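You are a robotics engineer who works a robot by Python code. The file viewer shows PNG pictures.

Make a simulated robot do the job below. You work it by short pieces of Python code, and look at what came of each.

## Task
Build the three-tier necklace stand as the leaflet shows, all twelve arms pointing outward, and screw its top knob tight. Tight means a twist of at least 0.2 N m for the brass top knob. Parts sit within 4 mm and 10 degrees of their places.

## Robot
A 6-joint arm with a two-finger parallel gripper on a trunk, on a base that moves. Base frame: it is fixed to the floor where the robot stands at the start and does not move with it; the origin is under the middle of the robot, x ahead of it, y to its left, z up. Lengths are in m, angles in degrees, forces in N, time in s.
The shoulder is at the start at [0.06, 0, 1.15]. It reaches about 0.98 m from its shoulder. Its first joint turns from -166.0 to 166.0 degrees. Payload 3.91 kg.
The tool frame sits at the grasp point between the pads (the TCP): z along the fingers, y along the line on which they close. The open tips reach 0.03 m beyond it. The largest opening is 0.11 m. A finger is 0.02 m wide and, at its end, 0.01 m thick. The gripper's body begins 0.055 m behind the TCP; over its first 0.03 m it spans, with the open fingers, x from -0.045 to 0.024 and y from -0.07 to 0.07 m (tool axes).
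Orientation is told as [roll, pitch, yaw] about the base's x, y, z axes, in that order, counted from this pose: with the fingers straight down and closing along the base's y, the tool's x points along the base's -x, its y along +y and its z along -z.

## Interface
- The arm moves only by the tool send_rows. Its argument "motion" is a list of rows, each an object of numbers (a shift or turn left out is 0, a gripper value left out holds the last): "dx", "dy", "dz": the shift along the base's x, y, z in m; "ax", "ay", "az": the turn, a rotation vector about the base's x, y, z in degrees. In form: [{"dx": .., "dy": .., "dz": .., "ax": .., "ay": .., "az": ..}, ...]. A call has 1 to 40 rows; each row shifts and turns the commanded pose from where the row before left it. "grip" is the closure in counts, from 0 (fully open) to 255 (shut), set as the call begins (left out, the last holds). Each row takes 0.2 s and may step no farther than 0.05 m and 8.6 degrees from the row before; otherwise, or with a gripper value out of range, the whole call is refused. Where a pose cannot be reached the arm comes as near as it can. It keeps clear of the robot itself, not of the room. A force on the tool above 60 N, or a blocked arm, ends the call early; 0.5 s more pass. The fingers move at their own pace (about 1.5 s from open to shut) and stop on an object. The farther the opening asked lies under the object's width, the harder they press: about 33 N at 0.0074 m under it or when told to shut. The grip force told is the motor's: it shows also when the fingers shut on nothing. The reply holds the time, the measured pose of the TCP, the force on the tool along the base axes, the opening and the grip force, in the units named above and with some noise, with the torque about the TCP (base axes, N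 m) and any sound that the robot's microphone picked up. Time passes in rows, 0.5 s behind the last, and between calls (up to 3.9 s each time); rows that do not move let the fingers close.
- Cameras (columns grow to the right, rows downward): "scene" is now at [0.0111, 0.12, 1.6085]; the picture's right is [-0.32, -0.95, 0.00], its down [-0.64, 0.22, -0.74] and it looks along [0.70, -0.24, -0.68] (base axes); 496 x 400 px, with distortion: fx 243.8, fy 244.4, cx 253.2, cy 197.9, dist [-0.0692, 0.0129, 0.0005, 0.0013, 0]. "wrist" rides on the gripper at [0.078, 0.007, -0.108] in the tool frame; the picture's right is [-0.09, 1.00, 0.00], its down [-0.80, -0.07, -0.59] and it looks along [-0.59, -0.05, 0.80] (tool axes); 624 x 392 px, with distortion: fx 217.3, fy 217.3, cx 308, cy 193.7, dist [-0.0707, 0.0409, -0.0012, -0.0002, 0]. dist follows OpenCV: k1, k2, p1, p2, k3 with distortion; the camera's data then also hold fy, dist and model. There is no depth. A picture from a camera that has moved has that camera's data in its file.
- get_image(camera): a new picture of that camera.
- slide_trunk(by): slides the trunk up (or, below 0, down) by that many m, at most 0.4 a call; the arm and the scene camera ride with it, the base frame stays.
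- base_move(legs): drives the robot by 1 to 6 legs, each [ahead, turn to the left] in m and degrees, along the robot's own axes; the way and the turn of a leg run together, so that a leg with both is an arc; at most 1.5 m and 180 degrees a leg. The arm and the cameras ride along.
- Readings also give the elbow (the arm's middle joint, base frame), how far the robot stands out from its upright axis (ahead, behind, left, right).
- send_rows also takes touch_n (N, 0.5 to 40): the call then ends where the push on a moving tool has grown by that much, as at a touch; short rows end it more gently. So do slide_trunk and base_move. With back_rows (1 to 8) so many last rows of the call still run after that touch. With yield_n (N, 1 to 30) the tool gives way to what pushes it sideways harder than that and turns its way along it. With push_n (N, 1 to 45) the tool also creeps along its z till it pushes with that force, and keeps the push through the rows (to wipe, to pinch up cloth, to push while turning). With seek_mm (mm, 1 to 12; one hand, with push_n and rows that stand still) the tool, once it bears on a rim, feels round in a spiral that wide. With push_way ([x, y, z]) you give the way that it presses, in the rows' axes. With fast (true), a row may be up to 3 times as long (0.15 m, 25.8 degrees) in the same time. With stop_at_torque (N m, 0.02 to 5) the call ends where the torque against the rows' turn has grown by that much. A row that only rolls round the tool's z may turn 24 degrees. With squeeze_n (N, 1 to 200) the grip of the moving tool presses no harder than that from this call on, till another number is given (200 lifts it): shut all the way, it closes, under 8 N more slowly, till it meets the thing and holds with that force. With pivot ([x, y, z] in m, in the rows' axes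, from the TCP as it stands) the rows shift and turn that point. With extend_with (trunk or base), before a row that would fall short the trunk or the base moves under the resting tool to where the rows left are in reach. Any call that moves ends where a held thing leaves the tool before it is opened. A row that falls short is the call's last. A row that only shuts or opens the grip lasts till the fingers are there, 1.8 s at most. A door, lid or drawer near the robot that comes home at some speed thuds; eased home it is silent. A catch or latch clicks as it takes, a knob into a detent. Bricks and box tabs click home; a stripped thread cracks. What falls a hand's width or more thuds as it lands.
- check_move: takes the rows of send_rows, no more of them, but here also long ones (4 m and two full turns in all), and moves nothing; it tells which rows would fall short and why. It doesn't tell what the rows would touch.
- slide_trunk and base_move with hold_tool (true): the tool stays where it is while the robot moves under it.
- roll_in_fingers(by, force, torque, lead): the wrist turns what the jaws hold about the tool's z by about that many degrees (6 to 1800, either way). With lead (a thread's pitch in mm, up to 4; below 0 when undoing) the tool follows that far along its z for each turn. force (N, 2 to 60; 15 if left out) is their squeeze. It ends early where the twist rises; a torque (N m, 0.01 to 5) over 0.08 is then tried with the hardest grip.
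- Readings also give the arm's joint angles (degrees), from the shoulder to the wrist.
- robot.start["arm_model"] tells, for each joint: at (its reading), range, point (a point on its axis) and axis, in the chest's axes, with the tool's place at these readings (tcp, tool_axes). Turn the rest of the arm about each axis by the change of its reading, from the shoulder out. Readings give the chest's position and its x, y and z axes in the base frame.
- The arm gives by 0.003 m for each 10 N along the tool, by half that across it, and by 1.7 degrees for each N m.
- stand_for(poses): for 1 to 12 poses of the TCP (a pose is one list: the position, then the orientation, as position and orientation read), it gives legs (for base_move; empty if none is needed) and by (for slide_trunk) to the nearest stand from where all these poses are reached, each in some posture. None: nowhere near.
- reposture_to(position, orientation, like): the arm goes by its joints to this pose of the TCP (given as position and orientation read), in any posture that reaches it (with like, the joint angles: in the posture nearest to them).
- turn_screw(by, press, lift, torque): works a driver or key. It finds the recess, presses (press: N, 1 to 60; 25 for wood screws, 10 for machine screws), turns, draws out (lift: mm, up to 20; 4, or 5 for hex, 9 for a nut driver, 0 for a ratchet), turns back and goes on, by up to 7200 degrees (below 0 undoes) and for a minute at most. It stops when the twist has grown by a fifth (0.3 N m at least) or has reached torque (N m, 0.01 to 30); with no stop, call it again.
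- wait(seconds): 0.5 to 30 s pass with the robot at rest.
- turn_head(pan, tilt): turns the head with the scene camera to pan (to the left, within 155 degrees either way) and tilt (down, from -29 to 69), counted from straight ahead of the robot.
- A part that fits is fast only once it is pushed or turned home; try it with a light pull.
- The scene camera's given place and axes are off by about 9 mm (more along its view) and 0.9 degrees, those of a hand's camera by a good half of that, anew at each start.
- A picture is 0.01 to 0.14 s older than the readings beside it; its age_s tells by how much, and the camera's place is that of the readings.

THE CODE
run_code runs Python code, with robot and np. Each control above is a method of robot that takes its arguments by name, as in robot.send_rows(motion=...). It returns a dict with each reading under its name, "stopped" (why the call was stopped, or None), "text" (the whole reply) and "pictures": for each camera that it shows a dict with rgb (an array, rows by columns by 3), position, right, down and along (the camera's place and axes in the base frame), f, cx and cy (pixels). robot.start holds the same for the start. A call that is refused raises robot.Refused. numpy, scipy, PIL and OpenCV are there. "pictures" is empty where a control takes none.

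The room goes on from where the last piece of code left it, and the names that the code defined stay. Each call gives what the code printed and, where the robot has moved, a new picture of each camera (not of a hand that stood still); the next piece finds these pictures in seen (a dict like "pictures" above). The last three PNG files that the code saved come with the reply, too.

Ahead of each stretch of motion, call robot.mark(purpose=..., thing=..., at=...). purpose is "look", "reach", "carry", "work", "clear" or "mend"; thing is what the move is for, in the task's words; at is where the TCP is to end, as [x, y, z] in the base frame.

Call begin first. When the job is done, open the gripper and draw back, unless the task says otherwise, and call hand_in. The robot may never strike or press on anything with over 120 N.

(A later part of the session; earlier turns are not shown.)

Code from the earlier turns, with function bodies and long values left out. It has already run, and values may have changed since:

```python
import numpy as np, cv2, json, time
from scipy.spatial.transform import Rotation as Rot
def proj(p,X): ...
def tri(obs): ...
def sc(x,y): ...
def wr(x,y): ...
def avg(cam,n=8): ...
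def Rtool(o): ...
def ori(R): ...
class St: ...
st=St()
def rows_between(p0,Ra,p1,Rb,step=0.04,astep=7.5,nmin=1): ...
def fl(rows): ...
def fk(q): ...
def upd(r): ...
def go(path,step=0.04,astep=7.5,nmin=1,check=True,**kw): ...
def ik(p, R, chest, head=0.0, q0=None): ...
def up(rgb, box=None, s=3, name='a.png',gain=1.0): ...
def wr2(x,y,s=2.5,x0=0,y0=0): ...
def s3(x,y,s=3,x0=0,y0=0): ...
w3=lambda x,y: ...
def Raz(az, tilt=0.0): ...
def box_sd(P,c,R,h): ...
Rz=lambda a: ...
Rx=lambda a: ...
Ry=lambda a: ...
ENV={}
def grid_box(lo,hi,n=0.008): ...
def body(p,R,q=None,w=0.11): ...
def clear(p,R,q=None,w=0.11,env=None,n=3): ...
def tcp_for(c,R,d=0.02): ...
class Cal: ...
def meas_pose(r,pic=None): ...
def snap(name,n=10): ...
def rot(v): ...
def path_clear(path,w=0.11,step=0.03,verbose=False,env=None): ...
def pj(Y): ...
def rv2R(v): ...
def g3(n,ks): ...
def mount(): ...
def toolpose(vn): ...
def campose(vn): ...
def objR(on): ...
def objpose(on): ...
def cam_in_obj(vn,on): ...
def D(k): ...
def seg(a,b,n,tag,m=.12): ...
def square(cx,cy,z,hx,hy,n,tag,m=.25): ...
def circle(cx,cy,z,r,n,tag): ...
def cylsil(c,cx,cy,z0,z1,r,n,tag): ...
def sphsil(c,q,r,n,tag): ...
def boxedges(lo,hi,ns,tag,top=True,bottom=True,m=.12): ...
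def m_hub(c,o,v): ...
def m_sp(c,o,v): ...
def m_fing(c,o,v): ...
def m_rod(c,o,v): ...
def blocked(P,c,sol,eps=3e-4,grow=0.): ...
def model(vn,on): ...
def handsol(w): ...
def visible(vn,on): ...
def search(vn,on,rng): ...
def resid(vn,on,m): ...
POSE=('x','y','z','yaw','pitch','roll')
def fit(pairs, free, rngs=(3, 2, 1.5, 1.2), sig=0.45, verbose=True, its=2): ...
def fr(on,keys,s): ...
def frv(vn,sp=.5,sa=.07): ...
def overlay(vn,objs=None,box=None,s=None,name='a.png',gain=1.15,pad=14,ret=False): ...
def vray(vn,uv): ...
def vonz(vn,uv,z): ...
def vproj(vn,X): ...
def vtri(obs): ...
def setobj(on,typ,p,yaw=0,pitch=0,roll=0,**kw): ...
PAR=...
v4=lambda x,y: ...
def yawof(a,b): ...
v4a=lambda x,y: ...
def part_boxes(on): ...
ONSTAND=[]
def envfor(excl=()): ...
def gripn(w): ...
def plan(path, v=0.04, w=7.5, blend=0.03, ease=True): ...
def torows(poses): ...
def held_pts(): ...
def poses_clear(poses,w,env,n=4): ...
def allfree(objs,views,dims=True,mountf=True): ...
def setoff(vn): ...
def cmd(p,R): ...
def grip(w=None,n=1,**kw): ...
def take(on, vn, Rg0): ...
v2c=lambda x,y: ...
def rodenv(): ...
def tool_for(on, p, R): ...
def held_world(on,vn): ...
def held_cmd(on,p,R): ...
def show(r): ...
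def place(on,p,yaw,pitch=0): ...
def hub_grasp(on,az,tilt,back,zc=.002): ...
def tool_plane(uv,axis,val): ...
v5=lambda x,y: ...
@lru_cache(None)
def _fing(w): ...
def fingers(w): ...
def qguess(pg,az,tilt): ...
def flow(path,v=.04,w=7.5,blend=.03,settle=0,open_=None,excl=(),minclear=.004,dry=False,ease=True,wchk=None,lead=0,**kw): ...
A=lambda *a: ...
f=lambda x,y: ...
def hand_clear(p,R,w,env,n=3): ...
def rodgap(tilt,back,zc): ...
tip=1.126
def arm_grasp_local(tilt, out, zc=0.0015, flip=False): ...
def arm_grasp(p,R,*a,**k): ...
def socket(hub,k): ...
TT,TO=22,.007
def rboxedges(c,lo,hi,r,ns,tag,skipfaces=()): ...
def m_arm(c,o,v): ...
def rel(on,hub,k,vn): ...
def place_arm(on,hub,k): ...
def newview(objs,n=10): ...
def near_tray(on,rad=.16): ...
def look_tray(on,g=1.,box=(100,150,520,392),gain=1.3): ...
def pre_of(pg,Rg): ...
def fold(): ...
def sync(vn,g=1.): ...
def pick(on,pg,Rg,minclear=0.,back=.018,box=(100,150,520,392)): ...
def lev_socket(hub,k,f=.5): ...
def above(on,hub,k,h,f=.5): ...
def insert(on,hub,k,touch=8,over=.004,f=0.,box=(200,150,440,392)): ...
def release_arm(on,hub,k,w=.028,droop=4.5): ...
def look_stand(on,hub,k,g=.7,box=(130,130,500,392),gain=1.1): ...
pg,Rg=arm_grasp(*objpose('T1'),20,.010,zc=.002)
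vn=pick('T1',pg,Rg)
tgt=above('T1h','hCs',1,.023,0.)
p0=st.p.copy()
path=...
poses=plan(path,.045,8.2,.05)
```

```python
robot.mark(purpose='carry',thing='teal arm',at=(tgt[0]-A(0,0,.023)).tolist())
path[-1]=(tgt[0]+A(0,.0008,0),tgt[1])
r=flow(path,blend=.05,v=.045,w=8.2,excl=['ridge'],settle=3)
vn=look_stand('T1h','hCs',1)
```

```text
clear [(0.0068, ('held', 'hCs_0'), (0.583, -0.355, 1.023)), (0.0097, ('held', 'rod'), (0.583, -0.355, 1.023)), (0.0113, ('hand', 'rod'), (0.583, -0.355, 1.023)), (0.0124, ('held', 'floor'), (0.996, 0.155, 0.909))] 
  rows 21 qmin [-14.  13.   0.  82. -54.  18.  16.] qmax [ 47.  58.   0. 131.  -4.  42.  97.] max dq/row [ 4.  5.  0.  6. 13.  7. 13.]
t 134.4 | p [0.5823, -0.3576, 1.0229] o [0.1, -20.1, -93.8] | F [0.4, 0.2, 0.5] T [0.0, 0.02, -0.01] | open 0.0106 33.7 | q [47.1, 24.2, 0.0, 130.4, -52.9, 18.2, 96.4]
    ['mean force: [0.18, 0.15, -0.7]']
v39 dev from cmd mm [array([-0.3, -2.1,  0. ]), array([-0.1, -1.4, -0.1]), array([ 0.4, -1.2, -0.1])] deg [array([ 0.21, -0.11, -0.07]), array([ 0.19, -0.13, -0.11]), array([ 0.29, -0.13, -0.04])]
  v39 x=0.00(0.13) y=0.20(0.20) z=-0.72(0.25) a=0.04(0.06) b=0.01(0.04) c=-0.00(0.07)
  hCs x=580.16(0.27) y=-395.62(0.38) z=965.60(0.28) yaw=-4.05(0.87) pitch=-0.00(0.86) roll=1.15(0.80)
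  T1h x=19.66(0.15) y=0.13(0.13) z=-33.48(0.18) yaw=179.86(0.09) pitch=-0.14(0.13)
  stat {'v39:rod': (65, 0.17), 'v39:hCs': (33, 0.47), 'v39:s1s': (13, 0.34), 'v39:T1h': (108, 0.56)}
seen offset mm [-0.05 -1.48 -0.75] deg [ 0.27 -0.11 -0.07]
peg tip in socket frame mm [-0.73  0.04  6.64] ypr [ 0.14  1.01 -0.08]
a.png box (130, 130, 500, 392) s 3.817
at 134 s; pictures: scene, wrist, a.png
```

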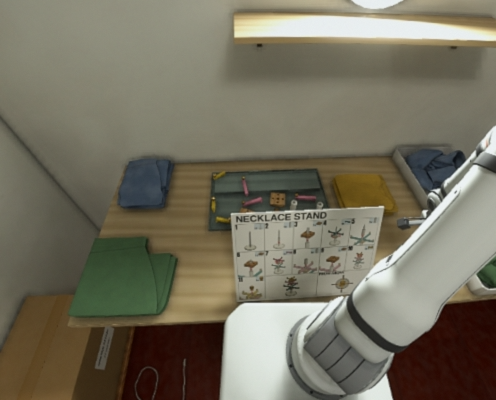

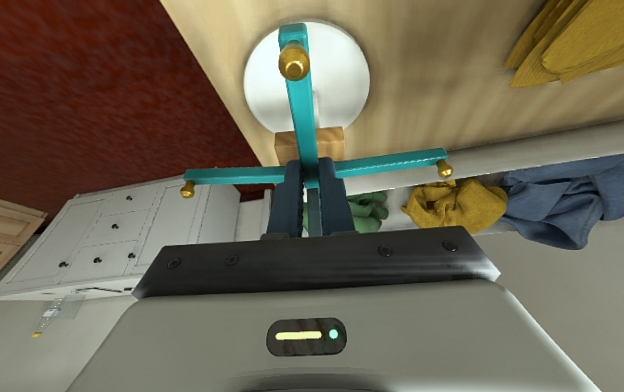

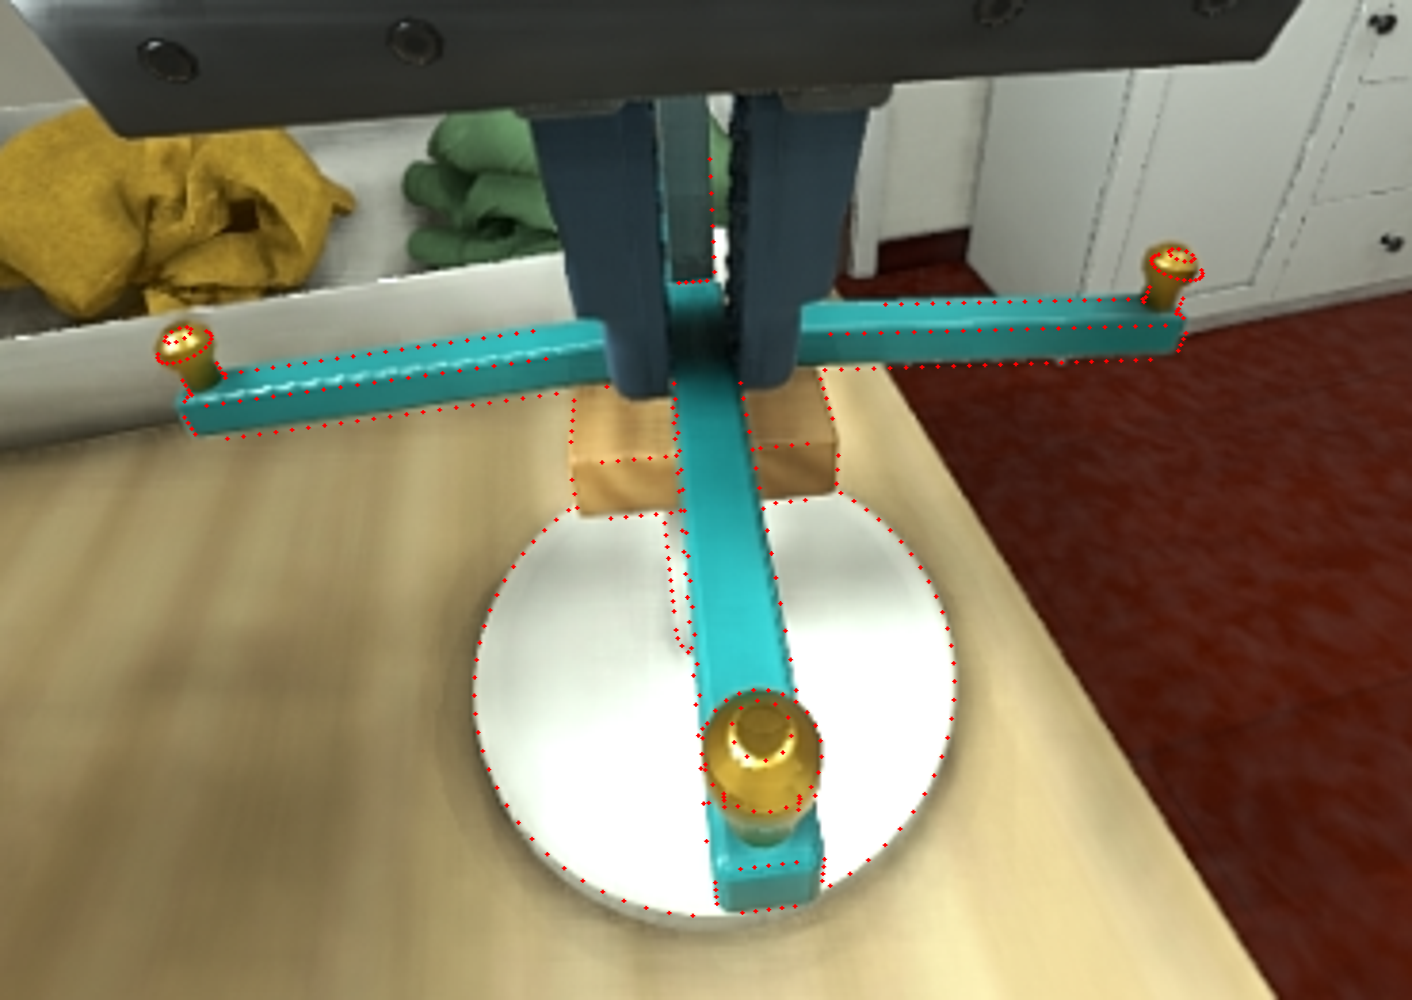

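```python
vn=insert('T1h','hCs',1)
for tilt in (36,40,44):
  for zc in (.888,.893):
    Rg=Raz(94.3,tilt);c=objpose('s2')[0];c[2]=zc;pg=tcp_for(c,Rg,.018)
    q,e,o=clear(pg,Rg,[20,55,0,97,47,60,-150],.045,envfor(['s2','floor']));print(tilt,zc,q.round(0),o)
```

```text
t 137.1 | p [0.5821, -0.3554, 1.0004] o [0.0, -20.3, -93.8] | F [0.7, 1.3, 1.8] T [0.01, -0.02, -0.03] | open 0.0106 33.7 | q [46.8, 27.4, 0.0, 130.8, -63.7, 16.5, 107.9]
    ["stopped in row 9: the force on the tool changed by as much as was asked; the commanded pose now lies on the row's line, as far along as the tool got"]
v40 dev from cmd mm [array([-0.7,  0.6,  0.1]), array([ 0.2,  0.2, -0.2]), array([ 0. ,  1.4, -1.9])] deg [array([-0.12,  0.01,  0.11]), array([-0.27, -0.07,  0.1 ]), array([-0.14, -0.02,  0.  ])]
  v40 x=0.08(0.13) y=-0.30(0.18) z=-0.37(0.24) a=0.01(0.06) b=0.03(0.05) c=0.00(0.07)
  T1h x=19.73(0.13) y=0.19(0.12) z=-33.45(0.15) yaw=179.91(0.09) pitch=-0.04(0.12)
peg tip in socket frame mm [ -0.12   0.1  -16.01] ypr [ 0.13  1.41 -0.  ]
a.png box (200, 150, 440, 392) s 4.132
36 0.888 [  14.   53.    0.  103.   48.   48. -149.] [(0.0092, 'fing', 'P4_0'), (0.0146, 'fing', 'P4_1'), (0.0221, 'fing', 'hA_0')]
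36 0.893 [  14.   53.    0.  103.   48.   48. -149.] [(0.012, 'fing', 'P4_0'), (0.0181, 'fing', 'P4_1'), (0.0253, 'fing', 'Y4_3')]
40 0.888 [  15.   55.    0.  102.   50.   52. -152.] [(0.0094, 'fing', 'P4_0'), (0.0154, 'fing', 'P4_1'), (0.0224, 'fing', 'hA_0')]
40 0.893 [  15.   54.    0.  102.   50.   52. -151.] [(0.0123, 'fing', 'P4_0'), (0.0188, 'fing', 'P4_1'), (0.0258, 'fing', 'Y4_3')]
44 0.888 [  17.   56.    0.  100.   52.   56. -154.] [(0.0095, 'fing', 'P4_0'), (0.0161, 'fing', 'P4_1'), (0.0226, 'fing', 'hA_0')]
44 0.893 [  17.   56.    0.  101.   52.   56. -153.] [(0.0127, 'fing', 'P4_0'), (0.0195, 'fing', 'P4_1'), (0.0262, 'fing', 'hA_0')]
at 137 s; pictures: scene, wrist, a.png
```

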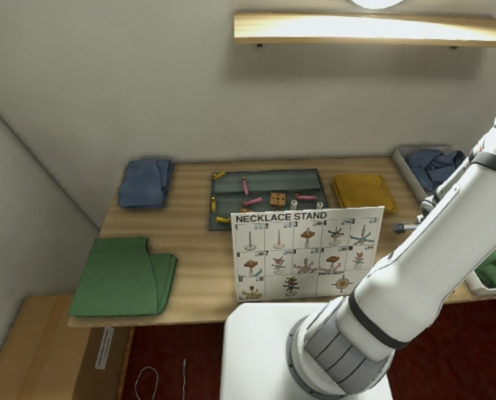

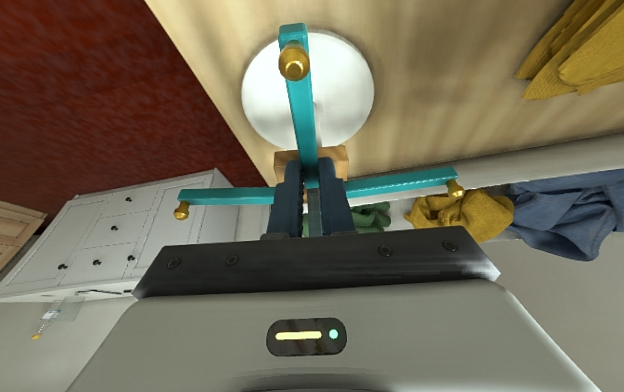

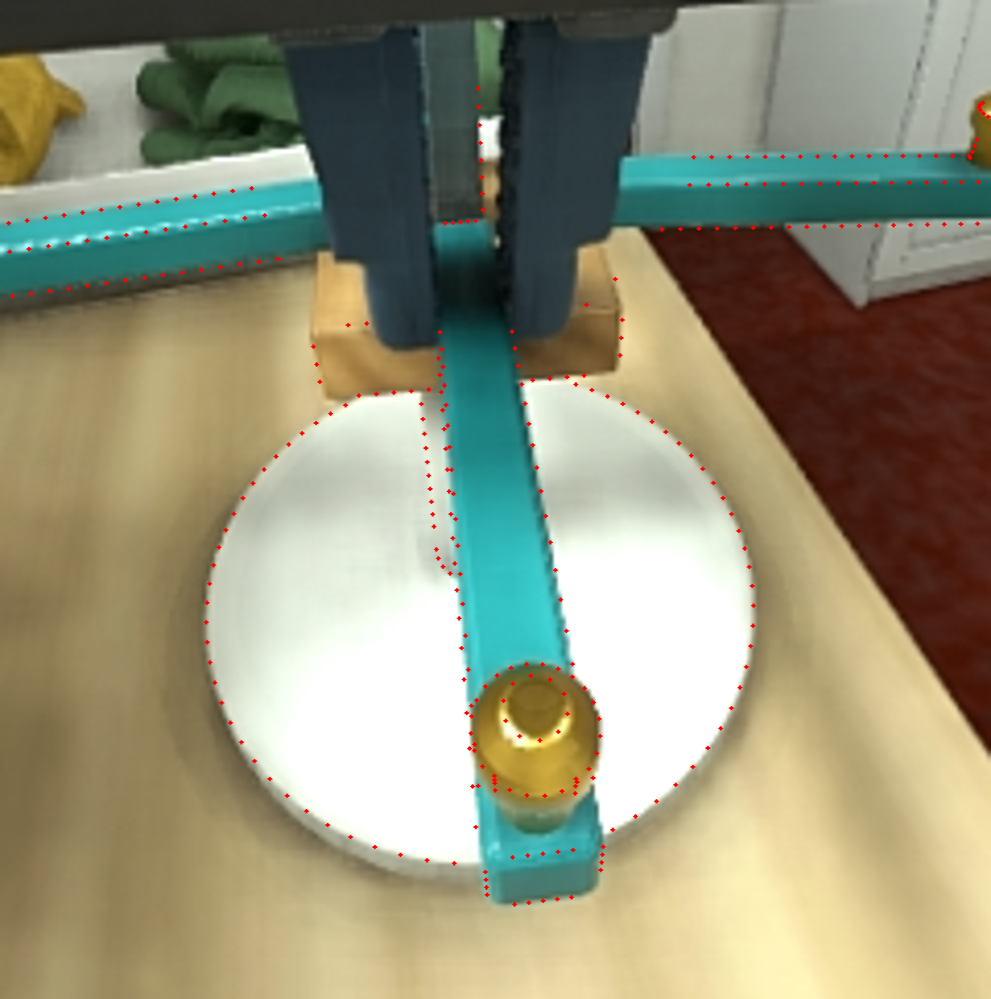

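```python
robot.mark(purpose='clear',thing='teal arm',at=[.59,-.335,1.125])
release_arm('T1','hCs',1)
PAR['hCs.x']=580.1;PAR['hCs.y']=-395.3;PAR['hCs.z']=965.5
Rg=Raz(94.2,42);c=objpose('s2')[0];c[2]=.891;pg=tcp_for(c,Rg,.018);pre=pg-Rg[:,2]*.04+A(0,0,.012)
path=[(st.p-st.R[:,2]*.03,st.R),(A(.59,-.335,1.13),Raz(-92,16)),(A(.76,-.29,1.14),Raz(-40,8)),(A(.845,-.13,1.05),Raz(45,14)),(A(.83,-.07,.98),Raz(88,34)),(pre,Rg)]
robot.mark(purpose='reach',thing='middle spacer',at=pg.tolist())
r=flow(path,blend=.05,v=.047,w=8.4,settle=2,excl=['T1s','hCs'],open_=.042,wchk=.042)
vn=look_tray('s2',.7,box=(130,150,500,392),gain=1.2)
```

```text
t 137.9 | p [0.5821, -0.3554, 1.0002] o [0.0, -20.3, -93.8] | F [-0.1, -0.4, -0.4] T [0.03, 0.01, 0.0] | open 0.0278 0.0 | q [46.8, 27.4, 0.0, 130.8, -63.8, 16.5, 108.1]
    ['mean force: [0.33, 0.62, 0.67]']
clear [(0.0151, ('hand', 'rod'), (0.583, -0.352, 1.011)), (0.0158, ('cam', 'leaflet'), (0.583, -0.352, 1.011)), (0.0177, ('fing', 's2_0'), (0.824, -0.037, 0.946)), (0.0207, ('fing', 'T4s_0'), (0.583, -0.352, 1.011))] 
  rows 28 qmin [  19.   12.    0.  101.  -59.   17. -149.] qmax [ 46.  51.   0. 132.  47.  58. 104.] max dq/row [ 2.  7.  0.  4. 21.  8. 22.]
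t 144.1 | p [0.8251, -0.0366, 0.9458] o [-0.2, -41.9, 94.4] | F [0.4, -0.4, 0.7] T [0.02, -0.01, -0.01] | open 0.0418 0.0 | q [18.6, 51.0, 0.0, 100.8, 46.9, 57.6, -149.2]
    ['mean force: [0.13, 0.35, 0.28]']
v41 dev from cmd mm [array([ 0.7, -0.1, -0.3]), array([ 1.2, -0.1, -0.7]), array([ 1.5,  0.6, -0.1])] deg [array([-0.09, -0.16,  0.07]), array([-0.13, -0.23, -0.05]), array([-0.19, -0.26, -0.02])]
  v41 x=0.63(0.07) y=-0.01(0.07) z=-0.33(0.06) a=0.01(0.03) b=0.02(0.05) c=-0.09(0.02)
  stat {'v41:hA': (146, 0.29), 'v41:s2': (72, 0.43), 'v41:s3': (30, 0.33), 'v41:P2': (92, 0.41), 'v41:P3': (109, 0.22), 'v41:P4': (111, 0.32), 'v41:Y4': (109, 0.43)}
seen offset mm [ 1.71  0.12 -0.66] deg [-0.12 -0.2  -0.09]
a.png box (130, 150, 500, 392) s 4.054
at 144 s; pictures: scene, wrist, a.png
```

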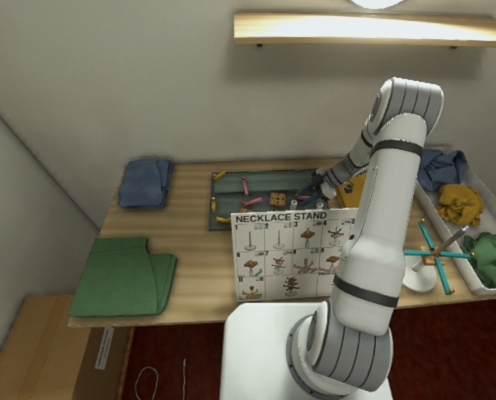

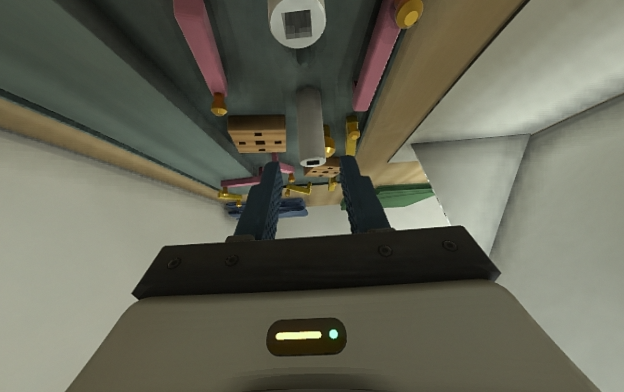

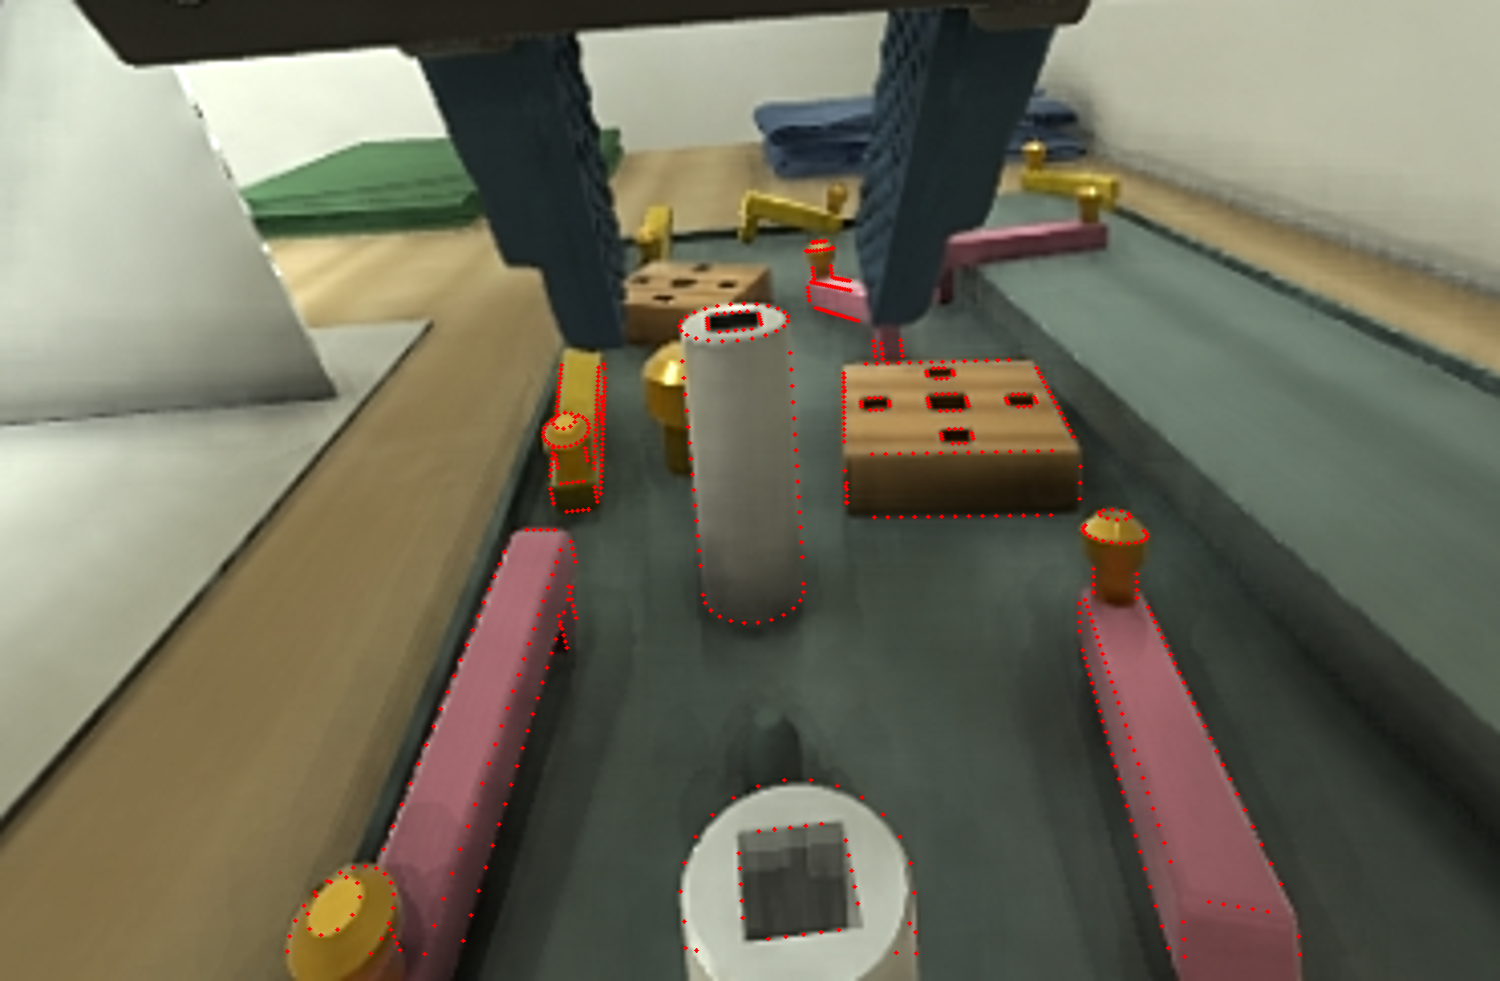

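```python
PAR['s2.yaw']=4.2
vn=pick('s2',pg,Rg,box=(130,150,500,392))
assert vn and .019<st.last['opening']<.023
PAR['s2h.y']=0.3;PAR['s2h.roll']=PAR['s2h.roll']*0;PAR['s2h.yaw']=-90.
print([round(PAR['s2h.'+k],2) for k in POSE])
rp=objpose('rod')[0];ry=-4.1;L=D('L.s2')
tgt=tool_for('s2h',[rp[0]-.0003,rp[1],tip+.010+L],Rz(ry-90));print(tgt[0],ori(tgt[1]))
p0=st.p.copy()
path=[(p0+A(0,0,.08),st.R),(A(.80,-.20,1.12),Raz(70,36)),(A(.66,-.37,1.225),Raz(30,38)),(A(.57,-.393,1.215),Raz(0,42)),tgt]
robot.mark(purpose='carry',thing='middle spacer',at=[.568,-.394,1.023])
r=flow(path,blend=.05,v=.045,w=8,excl=['floor'],settle=3)
vn=newview(['rod','s2h']+ONSTAND,12)
fit([(vn,'rod'),(vn,'s2h')],{**frv(vn,.5),**fr('s2h','x y z',.4),**fr('s2h','roll pitch',.3)},rngs=(2,1.5,1.2));sync(vn,.5)
pw,Rw=held_world('s2h',vn);print('bottom-rod mm',((pw-Rw[:,2]*L-rp)*1e3).round(2),Rot.from_matrix(Rw).as_euler('ZYX',degrees=True))
overlay(vn,name='a.png',box=(230,200,410,392))
```

```text
clear [(0.012, ('fing', 'P4_0'), (0.823, -0.015, 0.91)), (0.0183, ('fing', 'P4_1'), (0.822, -0.01, 0.904)), (0.025, ('fing', 'hA_0'), (0.822, -0.01, 0.904)), (0.0253, ('fing', 'Y4_3'), (0.822, -0.01, 0.904))] 
  rows 7 qmin [  16.   51.    0.  101.   47.   54. -152.] qmax [  18.   55.    0.  101.   51.   57. -149.] max dq/row [0. 1. 0. 0. 1. 1. 0.]
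t 146.7 | p [0.8206, -0.0095, 0.9033] o [-0.3, -41.7, 94.3] | F [-1.0, 0.6, 0.6] T [0.01, 0.0, -0.02] | open 0.0418 0.2 | q [16.1, 55.1, 0.0, 101.7, 51.3, 53.5, -152.8]
t 147.5 | p [0.821, -0.0093, 0.903] o [-0.3, -42.2, 94.4] | F [-0.9, 1.0, 0.6] T [-0.01, -0.03, 0.01] | open 0.0211 33.1 | q [16.1, 55.3, 0.0, 101.5, 51.4, 53.7, -153.0]
    ['mean force: [-0.27, -0.28, 0.5]']
v42 dev from cmd mm [array([-1.4,  0.6, -1.4]), array([-1.2, -0.3, -1.1]), array([-0.3,  0.8, -0.9])] deg [array([ 0.22, -0.21, -0.  ]), array([ 0.1 , -0.23, -0.06]), array([ 0.01, -0.26, -0.04])]
  v42 x=0.36(0.04) y=-0.69(0.04) z=0.35(0.04) a=-0.01(0.02) b=0.01(0.03) c=-0.10(0.02)
seen offset mm [-0.67 -0.27 -0.8 ] deg [ 0.1  -0.22 -0.13]
in hand [12.27 -0.69  7.36] [-89.87   0.22  -0.08]
  s2h x=12.23(0.46) y=-0.04(0.11) z=7.75(0.09) yaw=-89.85(0.40) pitch=0.14(0.19)
  stat {'v42:s2h': (57, 0.23)}
a.png box (130, 150, 500, 392) s 4.054
[12.23, 0.3, 7.75, -90.0, 0.14, -0.0]
[ 0.5675 -0.3946  1.191 ] [ -0.1948 -41.9998  -3.9697]
clear [(0.0096, ('held', 'rod'), (0.568, -0.395, 1.191)), (0.0216, ('held', 'hA_0'), (0.822, -0.01, 0.915)), (0.0236, ('fing', 'P4_0'), (0.822, -0.01, 0.915)), (0.0245, ('held', 'P4_0'), (0.822, -0.01, 0.915))] 
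  rows 18 qmin [  16.    9.    0.  102.   39.   47. -152.] qmax [  74.   54.    0.  124.   59.   66. -110.] max dq/row [5. 5. 0. 4. 4. 4. 4.]
t 151.8 | p [0.5658, -0.3954, 1.1914] o [0.0, -42.0, -4.1] | F [-0.4, 0.1, 0.0] T [0.03, -0.05, -0.03] | open 0.0211 33.1 | q [74.3, 10.0, 0.0, 123.7, 58.8, 47.4, -112.3]
    ['mean force: [0.43, -0.02, -0.45]']
v43 dev from cmd mm [array([-1.7, -0.8,  0.4]), array([-2. , -0.4, -0.4]), array([-2.1, -0.3, -0.6])] deg [array([ 0.14, -0.01,  0.  ]), array([ 0.23, -0.  , -0.02]), array([0.22, 0.06, 0.09])]
  v43 x=-0.34(0.43) y=0.23(0.14) z=-0.60(0.35) a=-0.01(0.06) b=0.01(0.07) c=0.00(0.07)
  s2h x=12.31(0.38) y=-0.00(0.13) z=7.80(0.09) roll=-0.03(0.27) pitch=0.10(0.18)
  stat {'v43:rod': (76, 0.39), 'v43:s2h': (55, 0.52)}
seen offset mm [-2.25 -0.33 -0.71] deg [0.19 0.03 0.03]
bottom-rod mm [ -2.55  -0.5  282.05] [-94.073    0.1395  -0.0652]
a.png box (230, 200, 410, 392) s 5.208
at 152 s; pictures: scene, wrist, a.png
```

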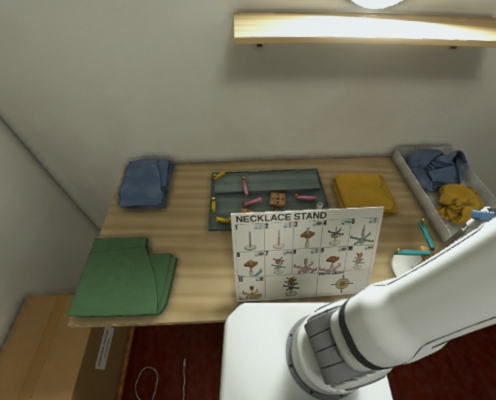

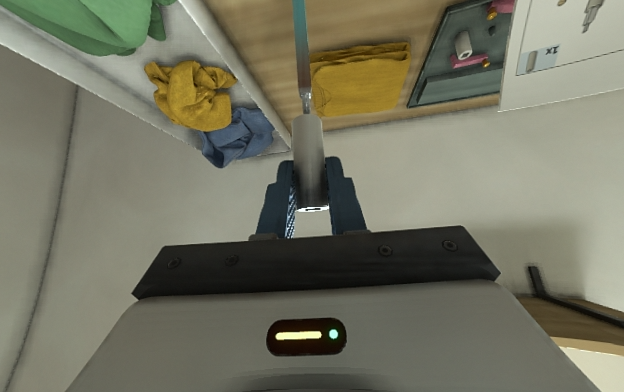

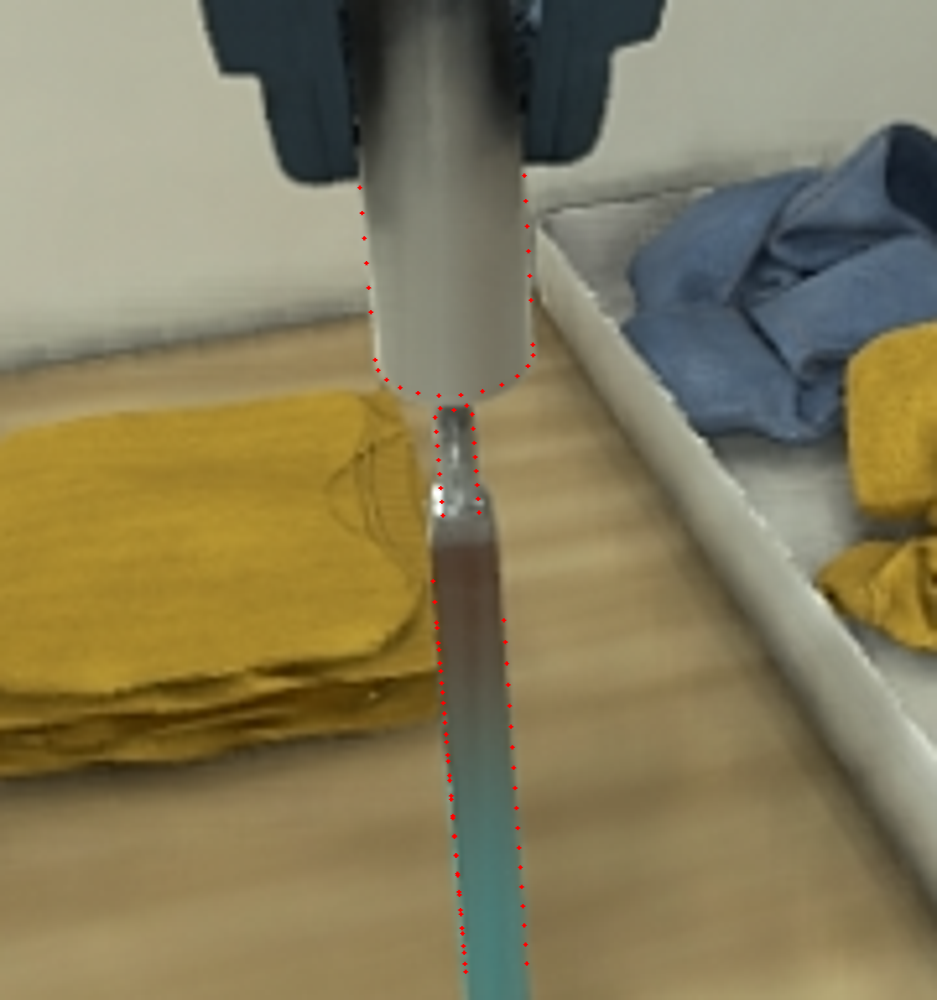

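```python
PAR['L.s2']=64.2;L=D('L.s2')
aim=A(rp[0],rp[1])
a=tool_for('s2h',[*aim,tip+.002+L],Rz(ry-90));b=tool_for('s2h',[*aim,1.07+L],Rz(ry-90))
r=flow([a,b],v=.005,blend=.002,ease=False,excl=['rod'],touch_n=5,settle=3)
```

```text
clear [(0.0924, ('held', 'T1s_0'), (0.568, -0.394, 1.126)), (0.0926, ('held', 'T3s_0'), (0.568, -0.394, 1.126)), (0.0926, ('held', 'T4s_0'), (0.568, -0.394, 1.126)), (0.0928, ('held', 'T2s_0'), (0.568, -0.394, 1.126))] 
  rows 13 qmin [  74.   10.    0.  124.   59.   42. -125.] qmax [  74.   17.    0.  127.   68.   47. -113.] max dq/row [0. 1. 0. 0. 1. 1. 1.]
t 155.2 | p [0.5671, -0.395, 1.1263] o [0.0, -42.0, -4.1] | F [-0.3, 0.9, 0.0] T [-0.03, -0.01, 0.0] | open 0.0211 33.6 | q [74.0, 16.9, 0.0, 127.1, 68.2, 42.6, -125.3]
    ['mean force: [0.11, 0.16, -0.66]']
at 155 s; pictures: scene, wrist
```

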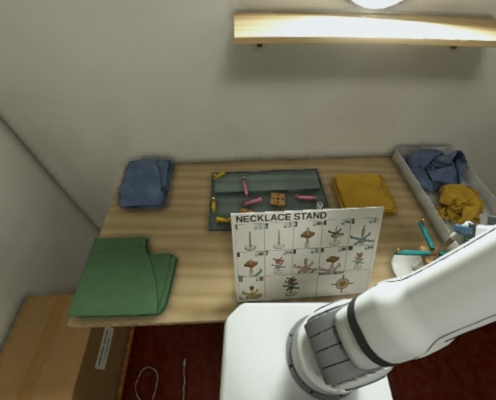

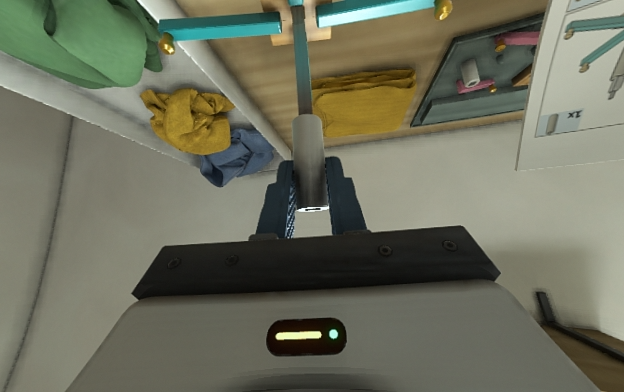

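```python
p=st.p.copy();dz=.9655-1.07
r=flow([(p+A(0,0,dz-.004),st.R)],v=.005,ease=False,excl=['rod','hCs'],minclear=0.,touch_n=6)
vn=newview(['rod','s2h']+ONSTAND,10)
fit([(vn,o) for o in ('rod','hCs','T1s','T2s','T4s','s2h')],{**frv(vn,.5),**{k:v_ for o in ('T1s','T2s','T4s') for k,v_ in {**fr(o,'x y z',.5),**fr(o,'yaw pitch',1.5)}.items()}},rngs=(3,2,1.5,1.2))
pw,Rw=held_world('s2h',vn);print('top',pw,'bottom',pw-Rw[:,2]*L)
overlay(vn,name='a.png',box=(110,150,520,392),gain=1)
```

```text
clear [(0.0035, ('held', 'T1s_0'), (0.568, -0.394, 1.025)), (0.004, ('held', 'T3s_0'), (0.568, -0.394, 1.025)), (0.0042, ('held', 'T1s_1'), (0.568, -0.394, 1.018)), (0.0043, ('held', 'T2s_0'), (0.568, -0.394, 1.025))] 
  rows 22 qmin [  74.   17.    0.  127.   69.   39. -150.] qmax [  74.   31.    0.  129.   87.   42. -126.] max dq/row [0. 1. 0. 0. 1. 0. 1.]
t 160.3 | p [0.5665, -0.3955, 1.0236] o [0.1, -42.1, -4.1] | F [0.3, -0.3, 1.8] T [0.0, -0.06, -0.01] | open 0.0211 33.0 | q [74.1, 30.6, 0.0, 129.0, 85.8, 39.2, -148.6]
    ["stopped in row 22: the force on the tool changed by as much as was asked; the commanded pose now lies on the row's line, as far along as the tool got"]
v44 dev from cmd mm [array([-1.3, -1.2,  0.2]), array([-0.7, -0.2, -0.2]), array([0.7, 0.7, 0.1])] deg [array([ 0.16, -0.09,  0.07]), array([ 0.19, -0.05,  0.12]), array([0.1 , 0.05, 0.12])]
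  v44 x=-0.84(0.30) y=0.01(0.12) z=-0.61(0.22) a=-0.02(0.04) b=0.05(0.05) c=-0.01(0.07)
  T1s x=581.46(0.43) y=-374.77(0.17) z=966.09(0.26) yaw=86.26(0.36) pitch=3.90(0.20)
  T2s x=578.70(0.43) y=-415.95(0.18) z=966.25(0.26) yaw=265.85(0.32) pitch=3.95(0.19)
  T4s x=559.08(0.44) y=-394.26(0.14) z=966.41(0.31) yaw=176.05(0.19) pitch=5.65(0.99)
  stat {'v44:rod': (36, 0.08), 'v44:hCs': (31, 0.38), 'v44:T1s': (126, 0.41), 'v44:T2s': (122, 0.31), 'v44:T4s': (50, 0.34), 'v44:s2h': (39, 0.39)}
top [ 0.5787 -0.3956  1.0306] bottom [ 0.5786 -0.3954  0.9664]
a.png box (110, 150, 520, 392) s 3.659
at 160 s; pictures: scene, wrist, a.png
```

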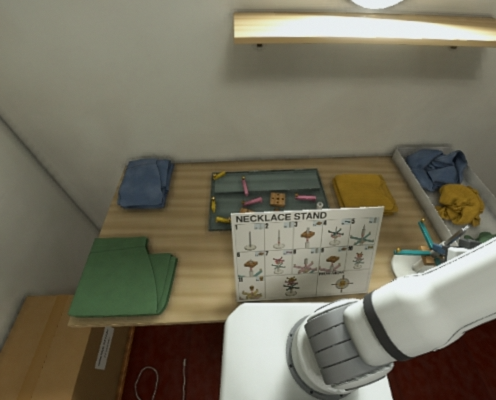

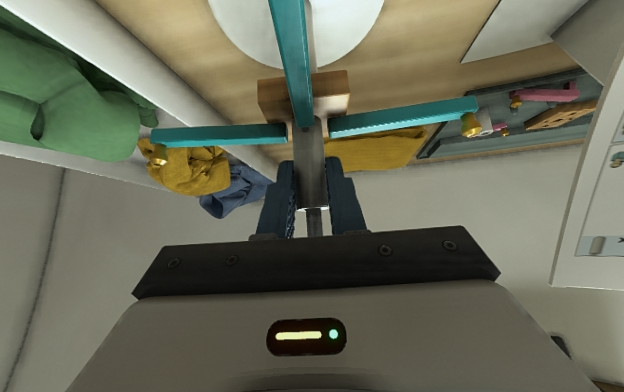

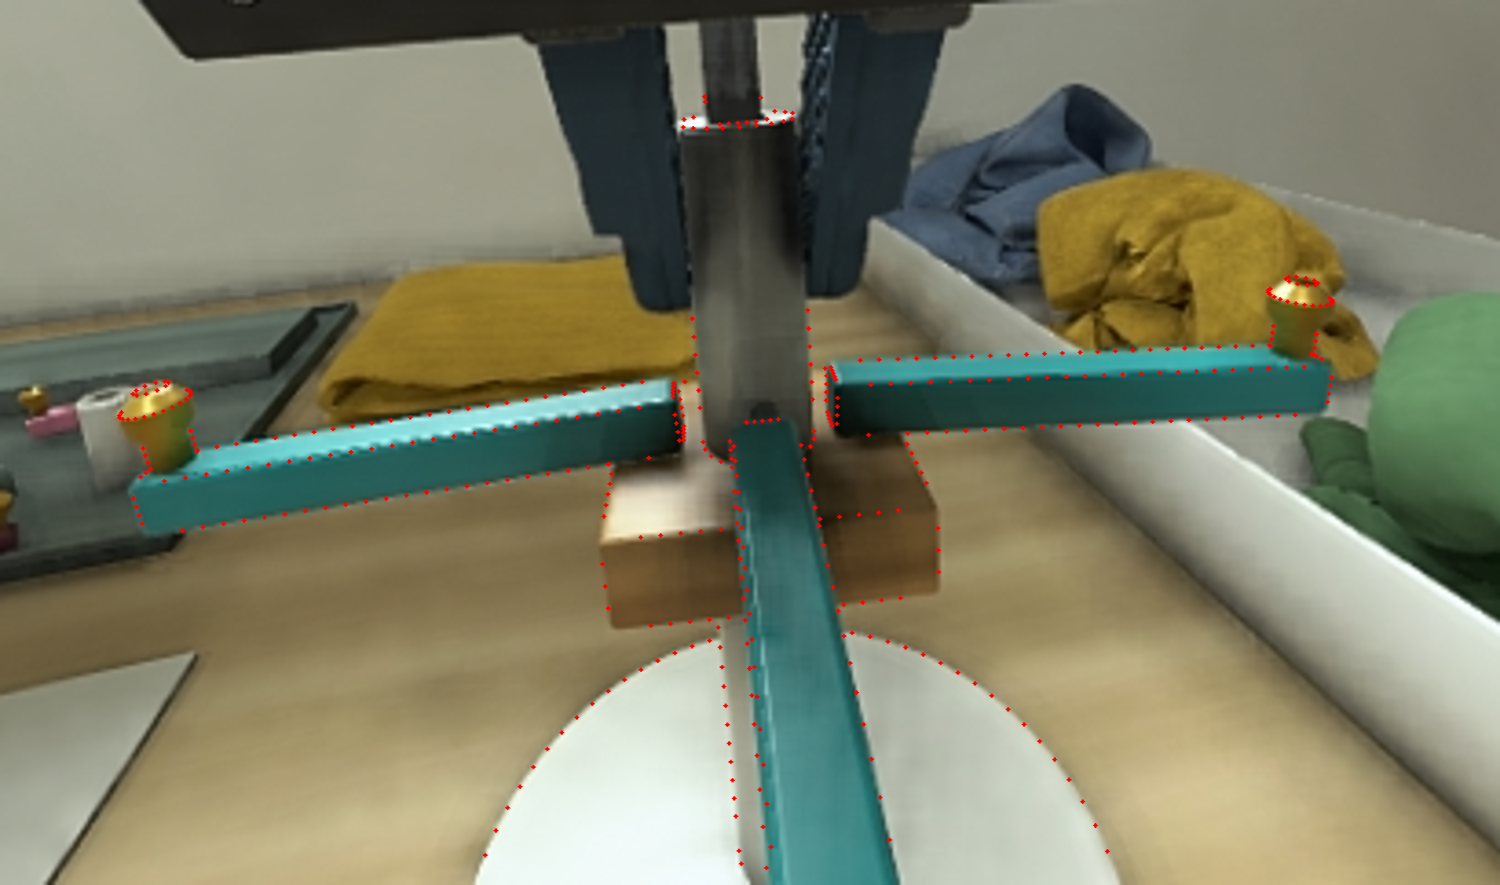

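```python
def resync_open(w):
    r=grip(w);ps,Rs=meas_pose(r);st.p=.6*ps[0]+.4*ps[1];st.R=Rot.from_matrix(np.array(Rs)).mean().as_matrix()
place('s2',[.5801,-.3953,1.030],-4.1)
for o in ('T1s','T2s','T3s','T4s'): PAR[o+'.pitch']=3.9
az=PAR['hB.yaw']+180;pg,Rg=hub_grasp('hB',az,34,.009,.0028);print(pg,rodgap(34,.009,.0028),hand_clear(pg,Rg,.068,envfor(['hB','floor'])))
pre=pre_of(pg,Rg)+A(0,0,.004)
robot.mark(purpose='clear',thing='middle spacer',at=[.525,-.39,1.08])
resync_open(.068)
path=[(A(.525,-.39,1.075),Raz(-4,40)),(A(.55,-.31,1.20),Raz(15,22)),(A(.74,-.06,1.19),Raz(75,10)),(A(.83,.15,1.04),Raz(140,18)),(pre,Rg)]
robot.mark(purpose='reach',thing='second hub',at=pg.tolist())
r=flow(path,blend=.06,v=.047,w=8.4,settle=2)
vn=look_tray('hB',.6,box=(100,150,520,392),gain=1.2)
```

```text
[0.8167 0.1753 0.88  ] 0.013140048468259783 [(0.0098, 'fing', 'P2_2'), (0.0102, 'fing', 'P2_3'), (0.0198, 'fing', 'P2_0')]
t 161.2 | p [0.5664, -0.3955, 1.0231] o [0.1, -42.1, -4.1] | F [0.3, 0.8, -0.3] T [-0.02, 0.02, 0.01] | open 0.0683 0.1 | q [74.1, 30.7, 0.0, 129.0, 85.9, 39.2, -148.7]
    ['mean force: [-0.11, 0.23, 0.15]']
clear [(0.0091, ('fing', 'rod'), (0.538, -0.349, 1.139)), (0.0183, ('fing', 'P2_3'), (0.831, 0.17, 0.917)), (0.0186, ('fing', 'P2_2'), (0.831, 0.17, 0.917)), (0.0188, ('hand', 'rod'), (0.559, -0.394, 1.032))] 
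  rows 24 qmin [ -12.   -1.    0.   80.   13.   39. -159.] qmax [ 78.  61.   0. 131.  83.  71. -95.] max dq/row [ 8.  8.  0.  6. 16.  5. 14.]
t 166.6 | p [0.8313, 0.1711, 0.9175] o [0.0, -34.2, 160.4] | F [0.8, 0.5, 0.6] T [-0.01, 0.03, -0.03] | open 0.0683 0.0 | q [-12.0, 60.7, 0.0, 79.5, 18.2, 70.8, -159.2]
    ['mean force: [-0.17, 0.45, -0.03]']
v45 dev from cmd mm [array([-0.2,  1.1,  0.3]), array([-0.3,  0.5,  0. ]), array([ 1.9,  0. , -1.6])] deg [array([0.07, 0.19, 0.15]), array([0.09, 0.2 , 0.14]), array([0.02, 0.06, 0.12])]
  v45 x=-0.19(0.06) y=-0.08(0.05) z=0.25(0.05) a=-0.10(0.03) b=-0.08(0.04) c=-0.08(0.02)
  stat {'v45:hA': (28, 1.14), 'v45:hB': (129, 0.22), 'v45:P1': (48, 0.21), 'v45:P2': (140, 0.27), 'v45:Y2': (137, 0.4), 'v45:Y3': (49, 0.41), 'v45:Y4': (121, 0.44)}
seen offset mm [ 0.21  0.56 -0.09] deg [-0.04  0.07  0.06]
a.png box (100, 150, 520, 392) s 3.571
at 167 s; pictures: scene, wrist, a.png
```

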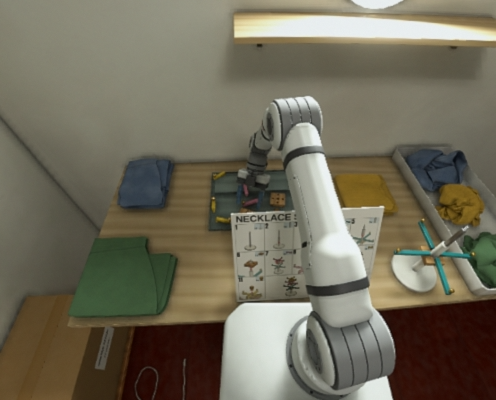

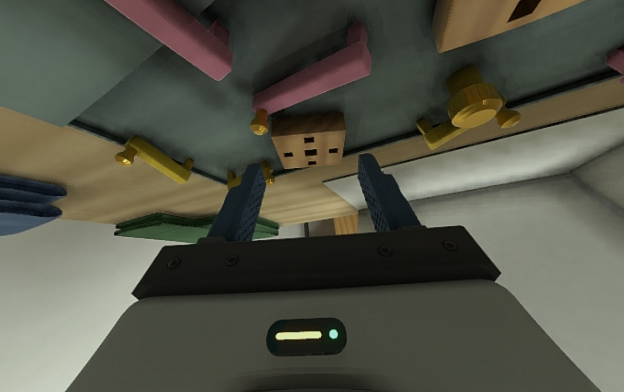

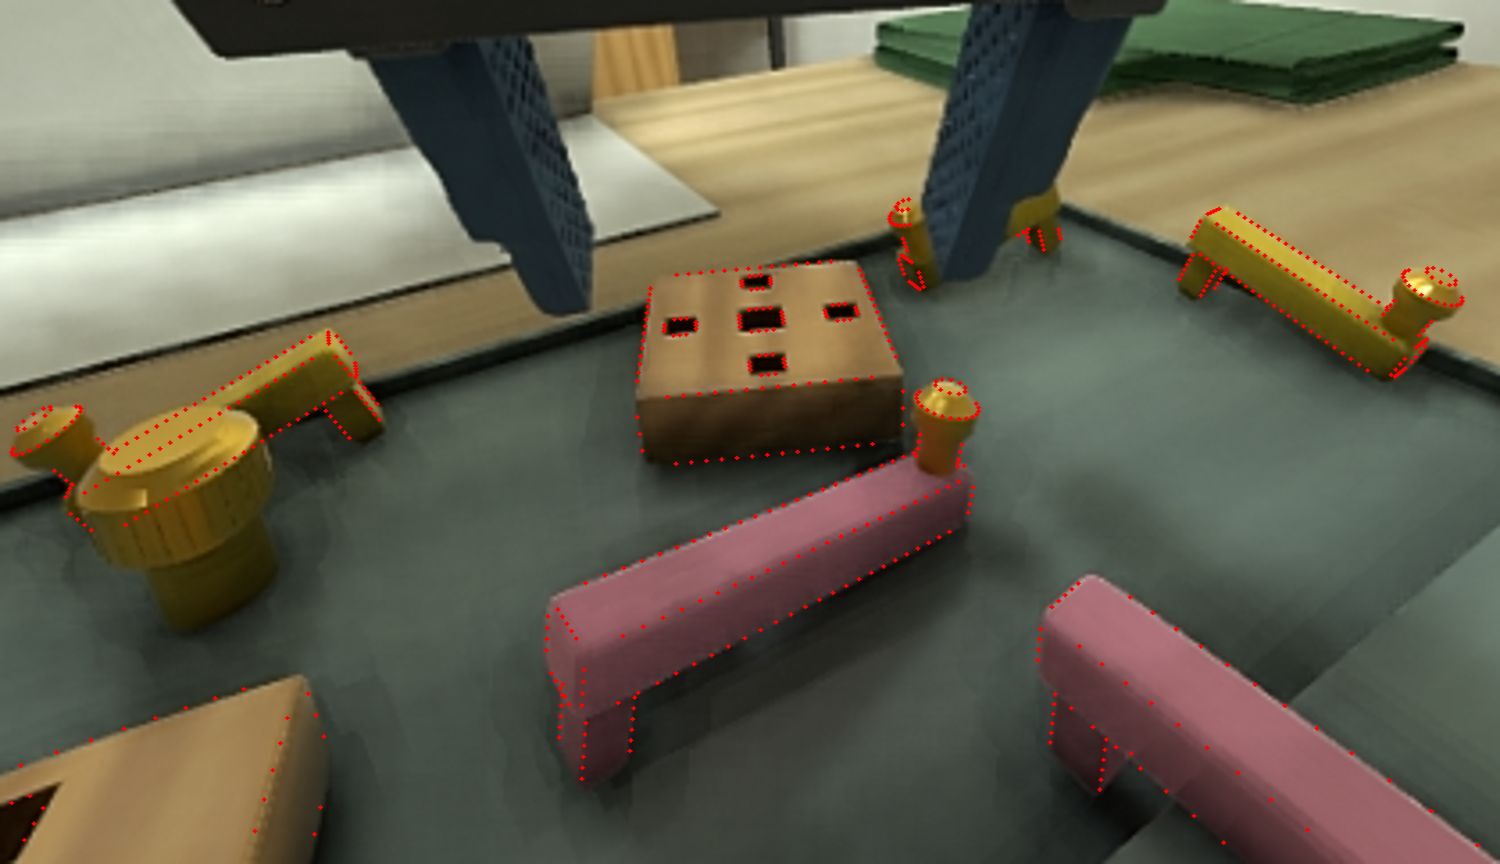

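```python
vn=pick('hB',pg,Rg,minclear=.001)
assert vn and .055<st.last['opening']<.059
PAR['hub.H']=17.7;H=D('hub.H')
hy=round(PAR['hBh.yaw']/90)*90
tgt=tool_for('hBh',[rp[0],rp[1],tip+.012+H],Rz(ry+hy));print(tgt[0],ori(tgt[1]))
p0=st.p.copy()
path=[(p0+A(0,0,.08),st.R),(A(.80,.03,1.13),Raz(115,18)),(A(.68,-.20,1.215),Raz(55,20)),(A(.565,-.375,1.21),Raz(2,32)),tgt]
robot.mark(purpose='carry',thing='second hub',at=[tgt[0][0],tgt[0][1],1.064])
r=flow(path,blend=.05,v=.045,w=8.4,excl=['floor'],settle=3)
vn=newview(['rod','hBh']+ONSTAND,12)
fit([(vn,'rod'),(vn,'hBh'),(vn,'s2s')],{**frv(vn,.5),**fr('hBh','x y z',.3),**fr('hBh','yaw roll pitch',.3)},rngs=(2,1.5,1.2));sync(vn,.45)
pw,Rw=held_world('hBh',vn);print('hub-rod mm',((pw-rp)*1e3).round(2),Rot.from_matrix(Rw).as_euler('ZYX',degrees=True))
overlay(vn,name='a.png',box=(220,190,420,392))
```

```text
clear [(0.0028, ('fing', 'floor'), (0.817, 0.175, 0.88)), (0.0098, ('fing', 'P2_2'), (0.822, 0.173, 0.888)), (0.0101, ('fing', 'P2_3'), (0.82, 0.174, 0.886)), (0.0199, ('fing', 'P2_0'), (0.822, 0.173, 0.888))] 
  rows 6 qmin [ -13.   61.    0.   80.   18.   66. -160.] qmax [ -12.   63.    0.   81.   19.   70. -159.] max dq/row [0. 1. 0. 1. 0. 1. 0.]
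t 168.7 | p [0.8187, 0.1769, 0.8785] o [-0.1, -34.2, 160.3] | F [0.1, 1.0, -1.1] T [0.02, -0.04, -0.01] | open 0.0683 0.0 | q [-12.7, 63.5, 0.0, 80.8, 19.2, 66.6, -160.1]
t 169.9 | p [0.8185, 0.1769, 0.8789] o [0.1, -34.1, 160.4] | F [-0.9, -0.3, 0.6] T [-0.03, 0.02, 0.03] | open 0.0577 33.0 | q [-12.7, 63.5, 0.0, 80.8, 19.2, 66.7, -160.1]
    ['mean force: [-0.24, 0.07, 0.61]']
v46 dev from cmd mm [array([ 1.8,  1.6, -1.1]), array([1.5, 0.5, 0.7]), array([ 1.5,  1.2, -0. ])] deg [array([-0.04,  0.12,  0.2 ]), array([ 0.1 ,  0.15, -0.01]), array([0.08, 0.03, 0.06])]
  v46 x=-0.09(0.06) y=-0.79(0.04) z=0.72(0.04) a=0.03(0.03) b=-0.07(0.03) c=-0.11(0.02)
seen offset mm [1.53 0.44 0.4 ] deg [ 0.08  0.03 -0.03]
in hand [ 25.97   0.96 -16.35] [-179.97   -0.05   -0.06]
  hBh x=26.10(0.38) y=0.16(0.07) z=-16.43(0.16) yaw=-180.00(0.22) pitch=0.02(0.21)
  stat {'v46:hBh': (113, 0.24)}
a.png box (100, 150, 520, 392) s 3.571
[ 0.554  -0.3935  1.1721] [ -0.0767 -33.9766  -4.0532]
clear [(0.006, ('held', 'rimF'), (0.818, 0.175, 0.891)), (0.0116, ('held', 'rod'), (0.554, -0.393, 1.172)), (0.0149, ('held', 'Y3_2'), (0.818, 0.175, 0.891)), (0.0154, ('fing', 'P2_2'), (0.818, 0.175, 0.891))] 
  rows 24 qmin [ -13.    5.    0.   82.   18.   44. -160.] qmax [ 73.  62.   0. 123.  49.  71. -99.] max dq/row [5. 6. 0. 5. 5. 4. 5.]
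t 175.4 | p [0.555, -0.3939, 1.1715] o [0.0, -33.9, -3.9] | F [0.7, -0.2, -1.4] T [-0.03, 0.09, 0.04] | open 0.0577 32.4 | q [72.7, 10.6, 0.0, 123.1, 48.5, 43.9, -103.9]
    ['mean force: [-0.35, -0.25, -0.72]']
v47 dev from cmd mm [array([ 1. , -0.4, -0.6]), array([ 0.7, -0.8, -0.4]), array([ 0.5, -0.2, -1.6])] deg [array([0.07, 0.07, 0.2 ]), array([0.07, 0.07, 0.01]), array([0.06, 0.13, 0.2 ])]
  v47 x=0.17(0.36) y=-0.22(0.13) z=-0.00(0.41) a=0.08(0.05) b=0.01(0.06) c=-0.00(0.07)
  hBh x=26.37(0.25) y=0.14(0.06) z=-16.47(0.11) yaw=-179.96(0.19) roll=0.01(0.20) pitch=-0.24(0.16)
  stat {'v47:rod': (68, 0.37), 'v47:hBh': (127, 0.28), 'v47:s2s': (46, 0.47)}
seen offset mm [ 0.93 -0.69 -0.86] deg [0.15 0.1  0.13]
hub-rod mm [  1.17  -0.63 301.48] [176.0779  -0.374   -0.0717]
a.png box (220, 190, 420, 392) s 4.95
at 175 s; pictures: scene, wrist, a.png
```

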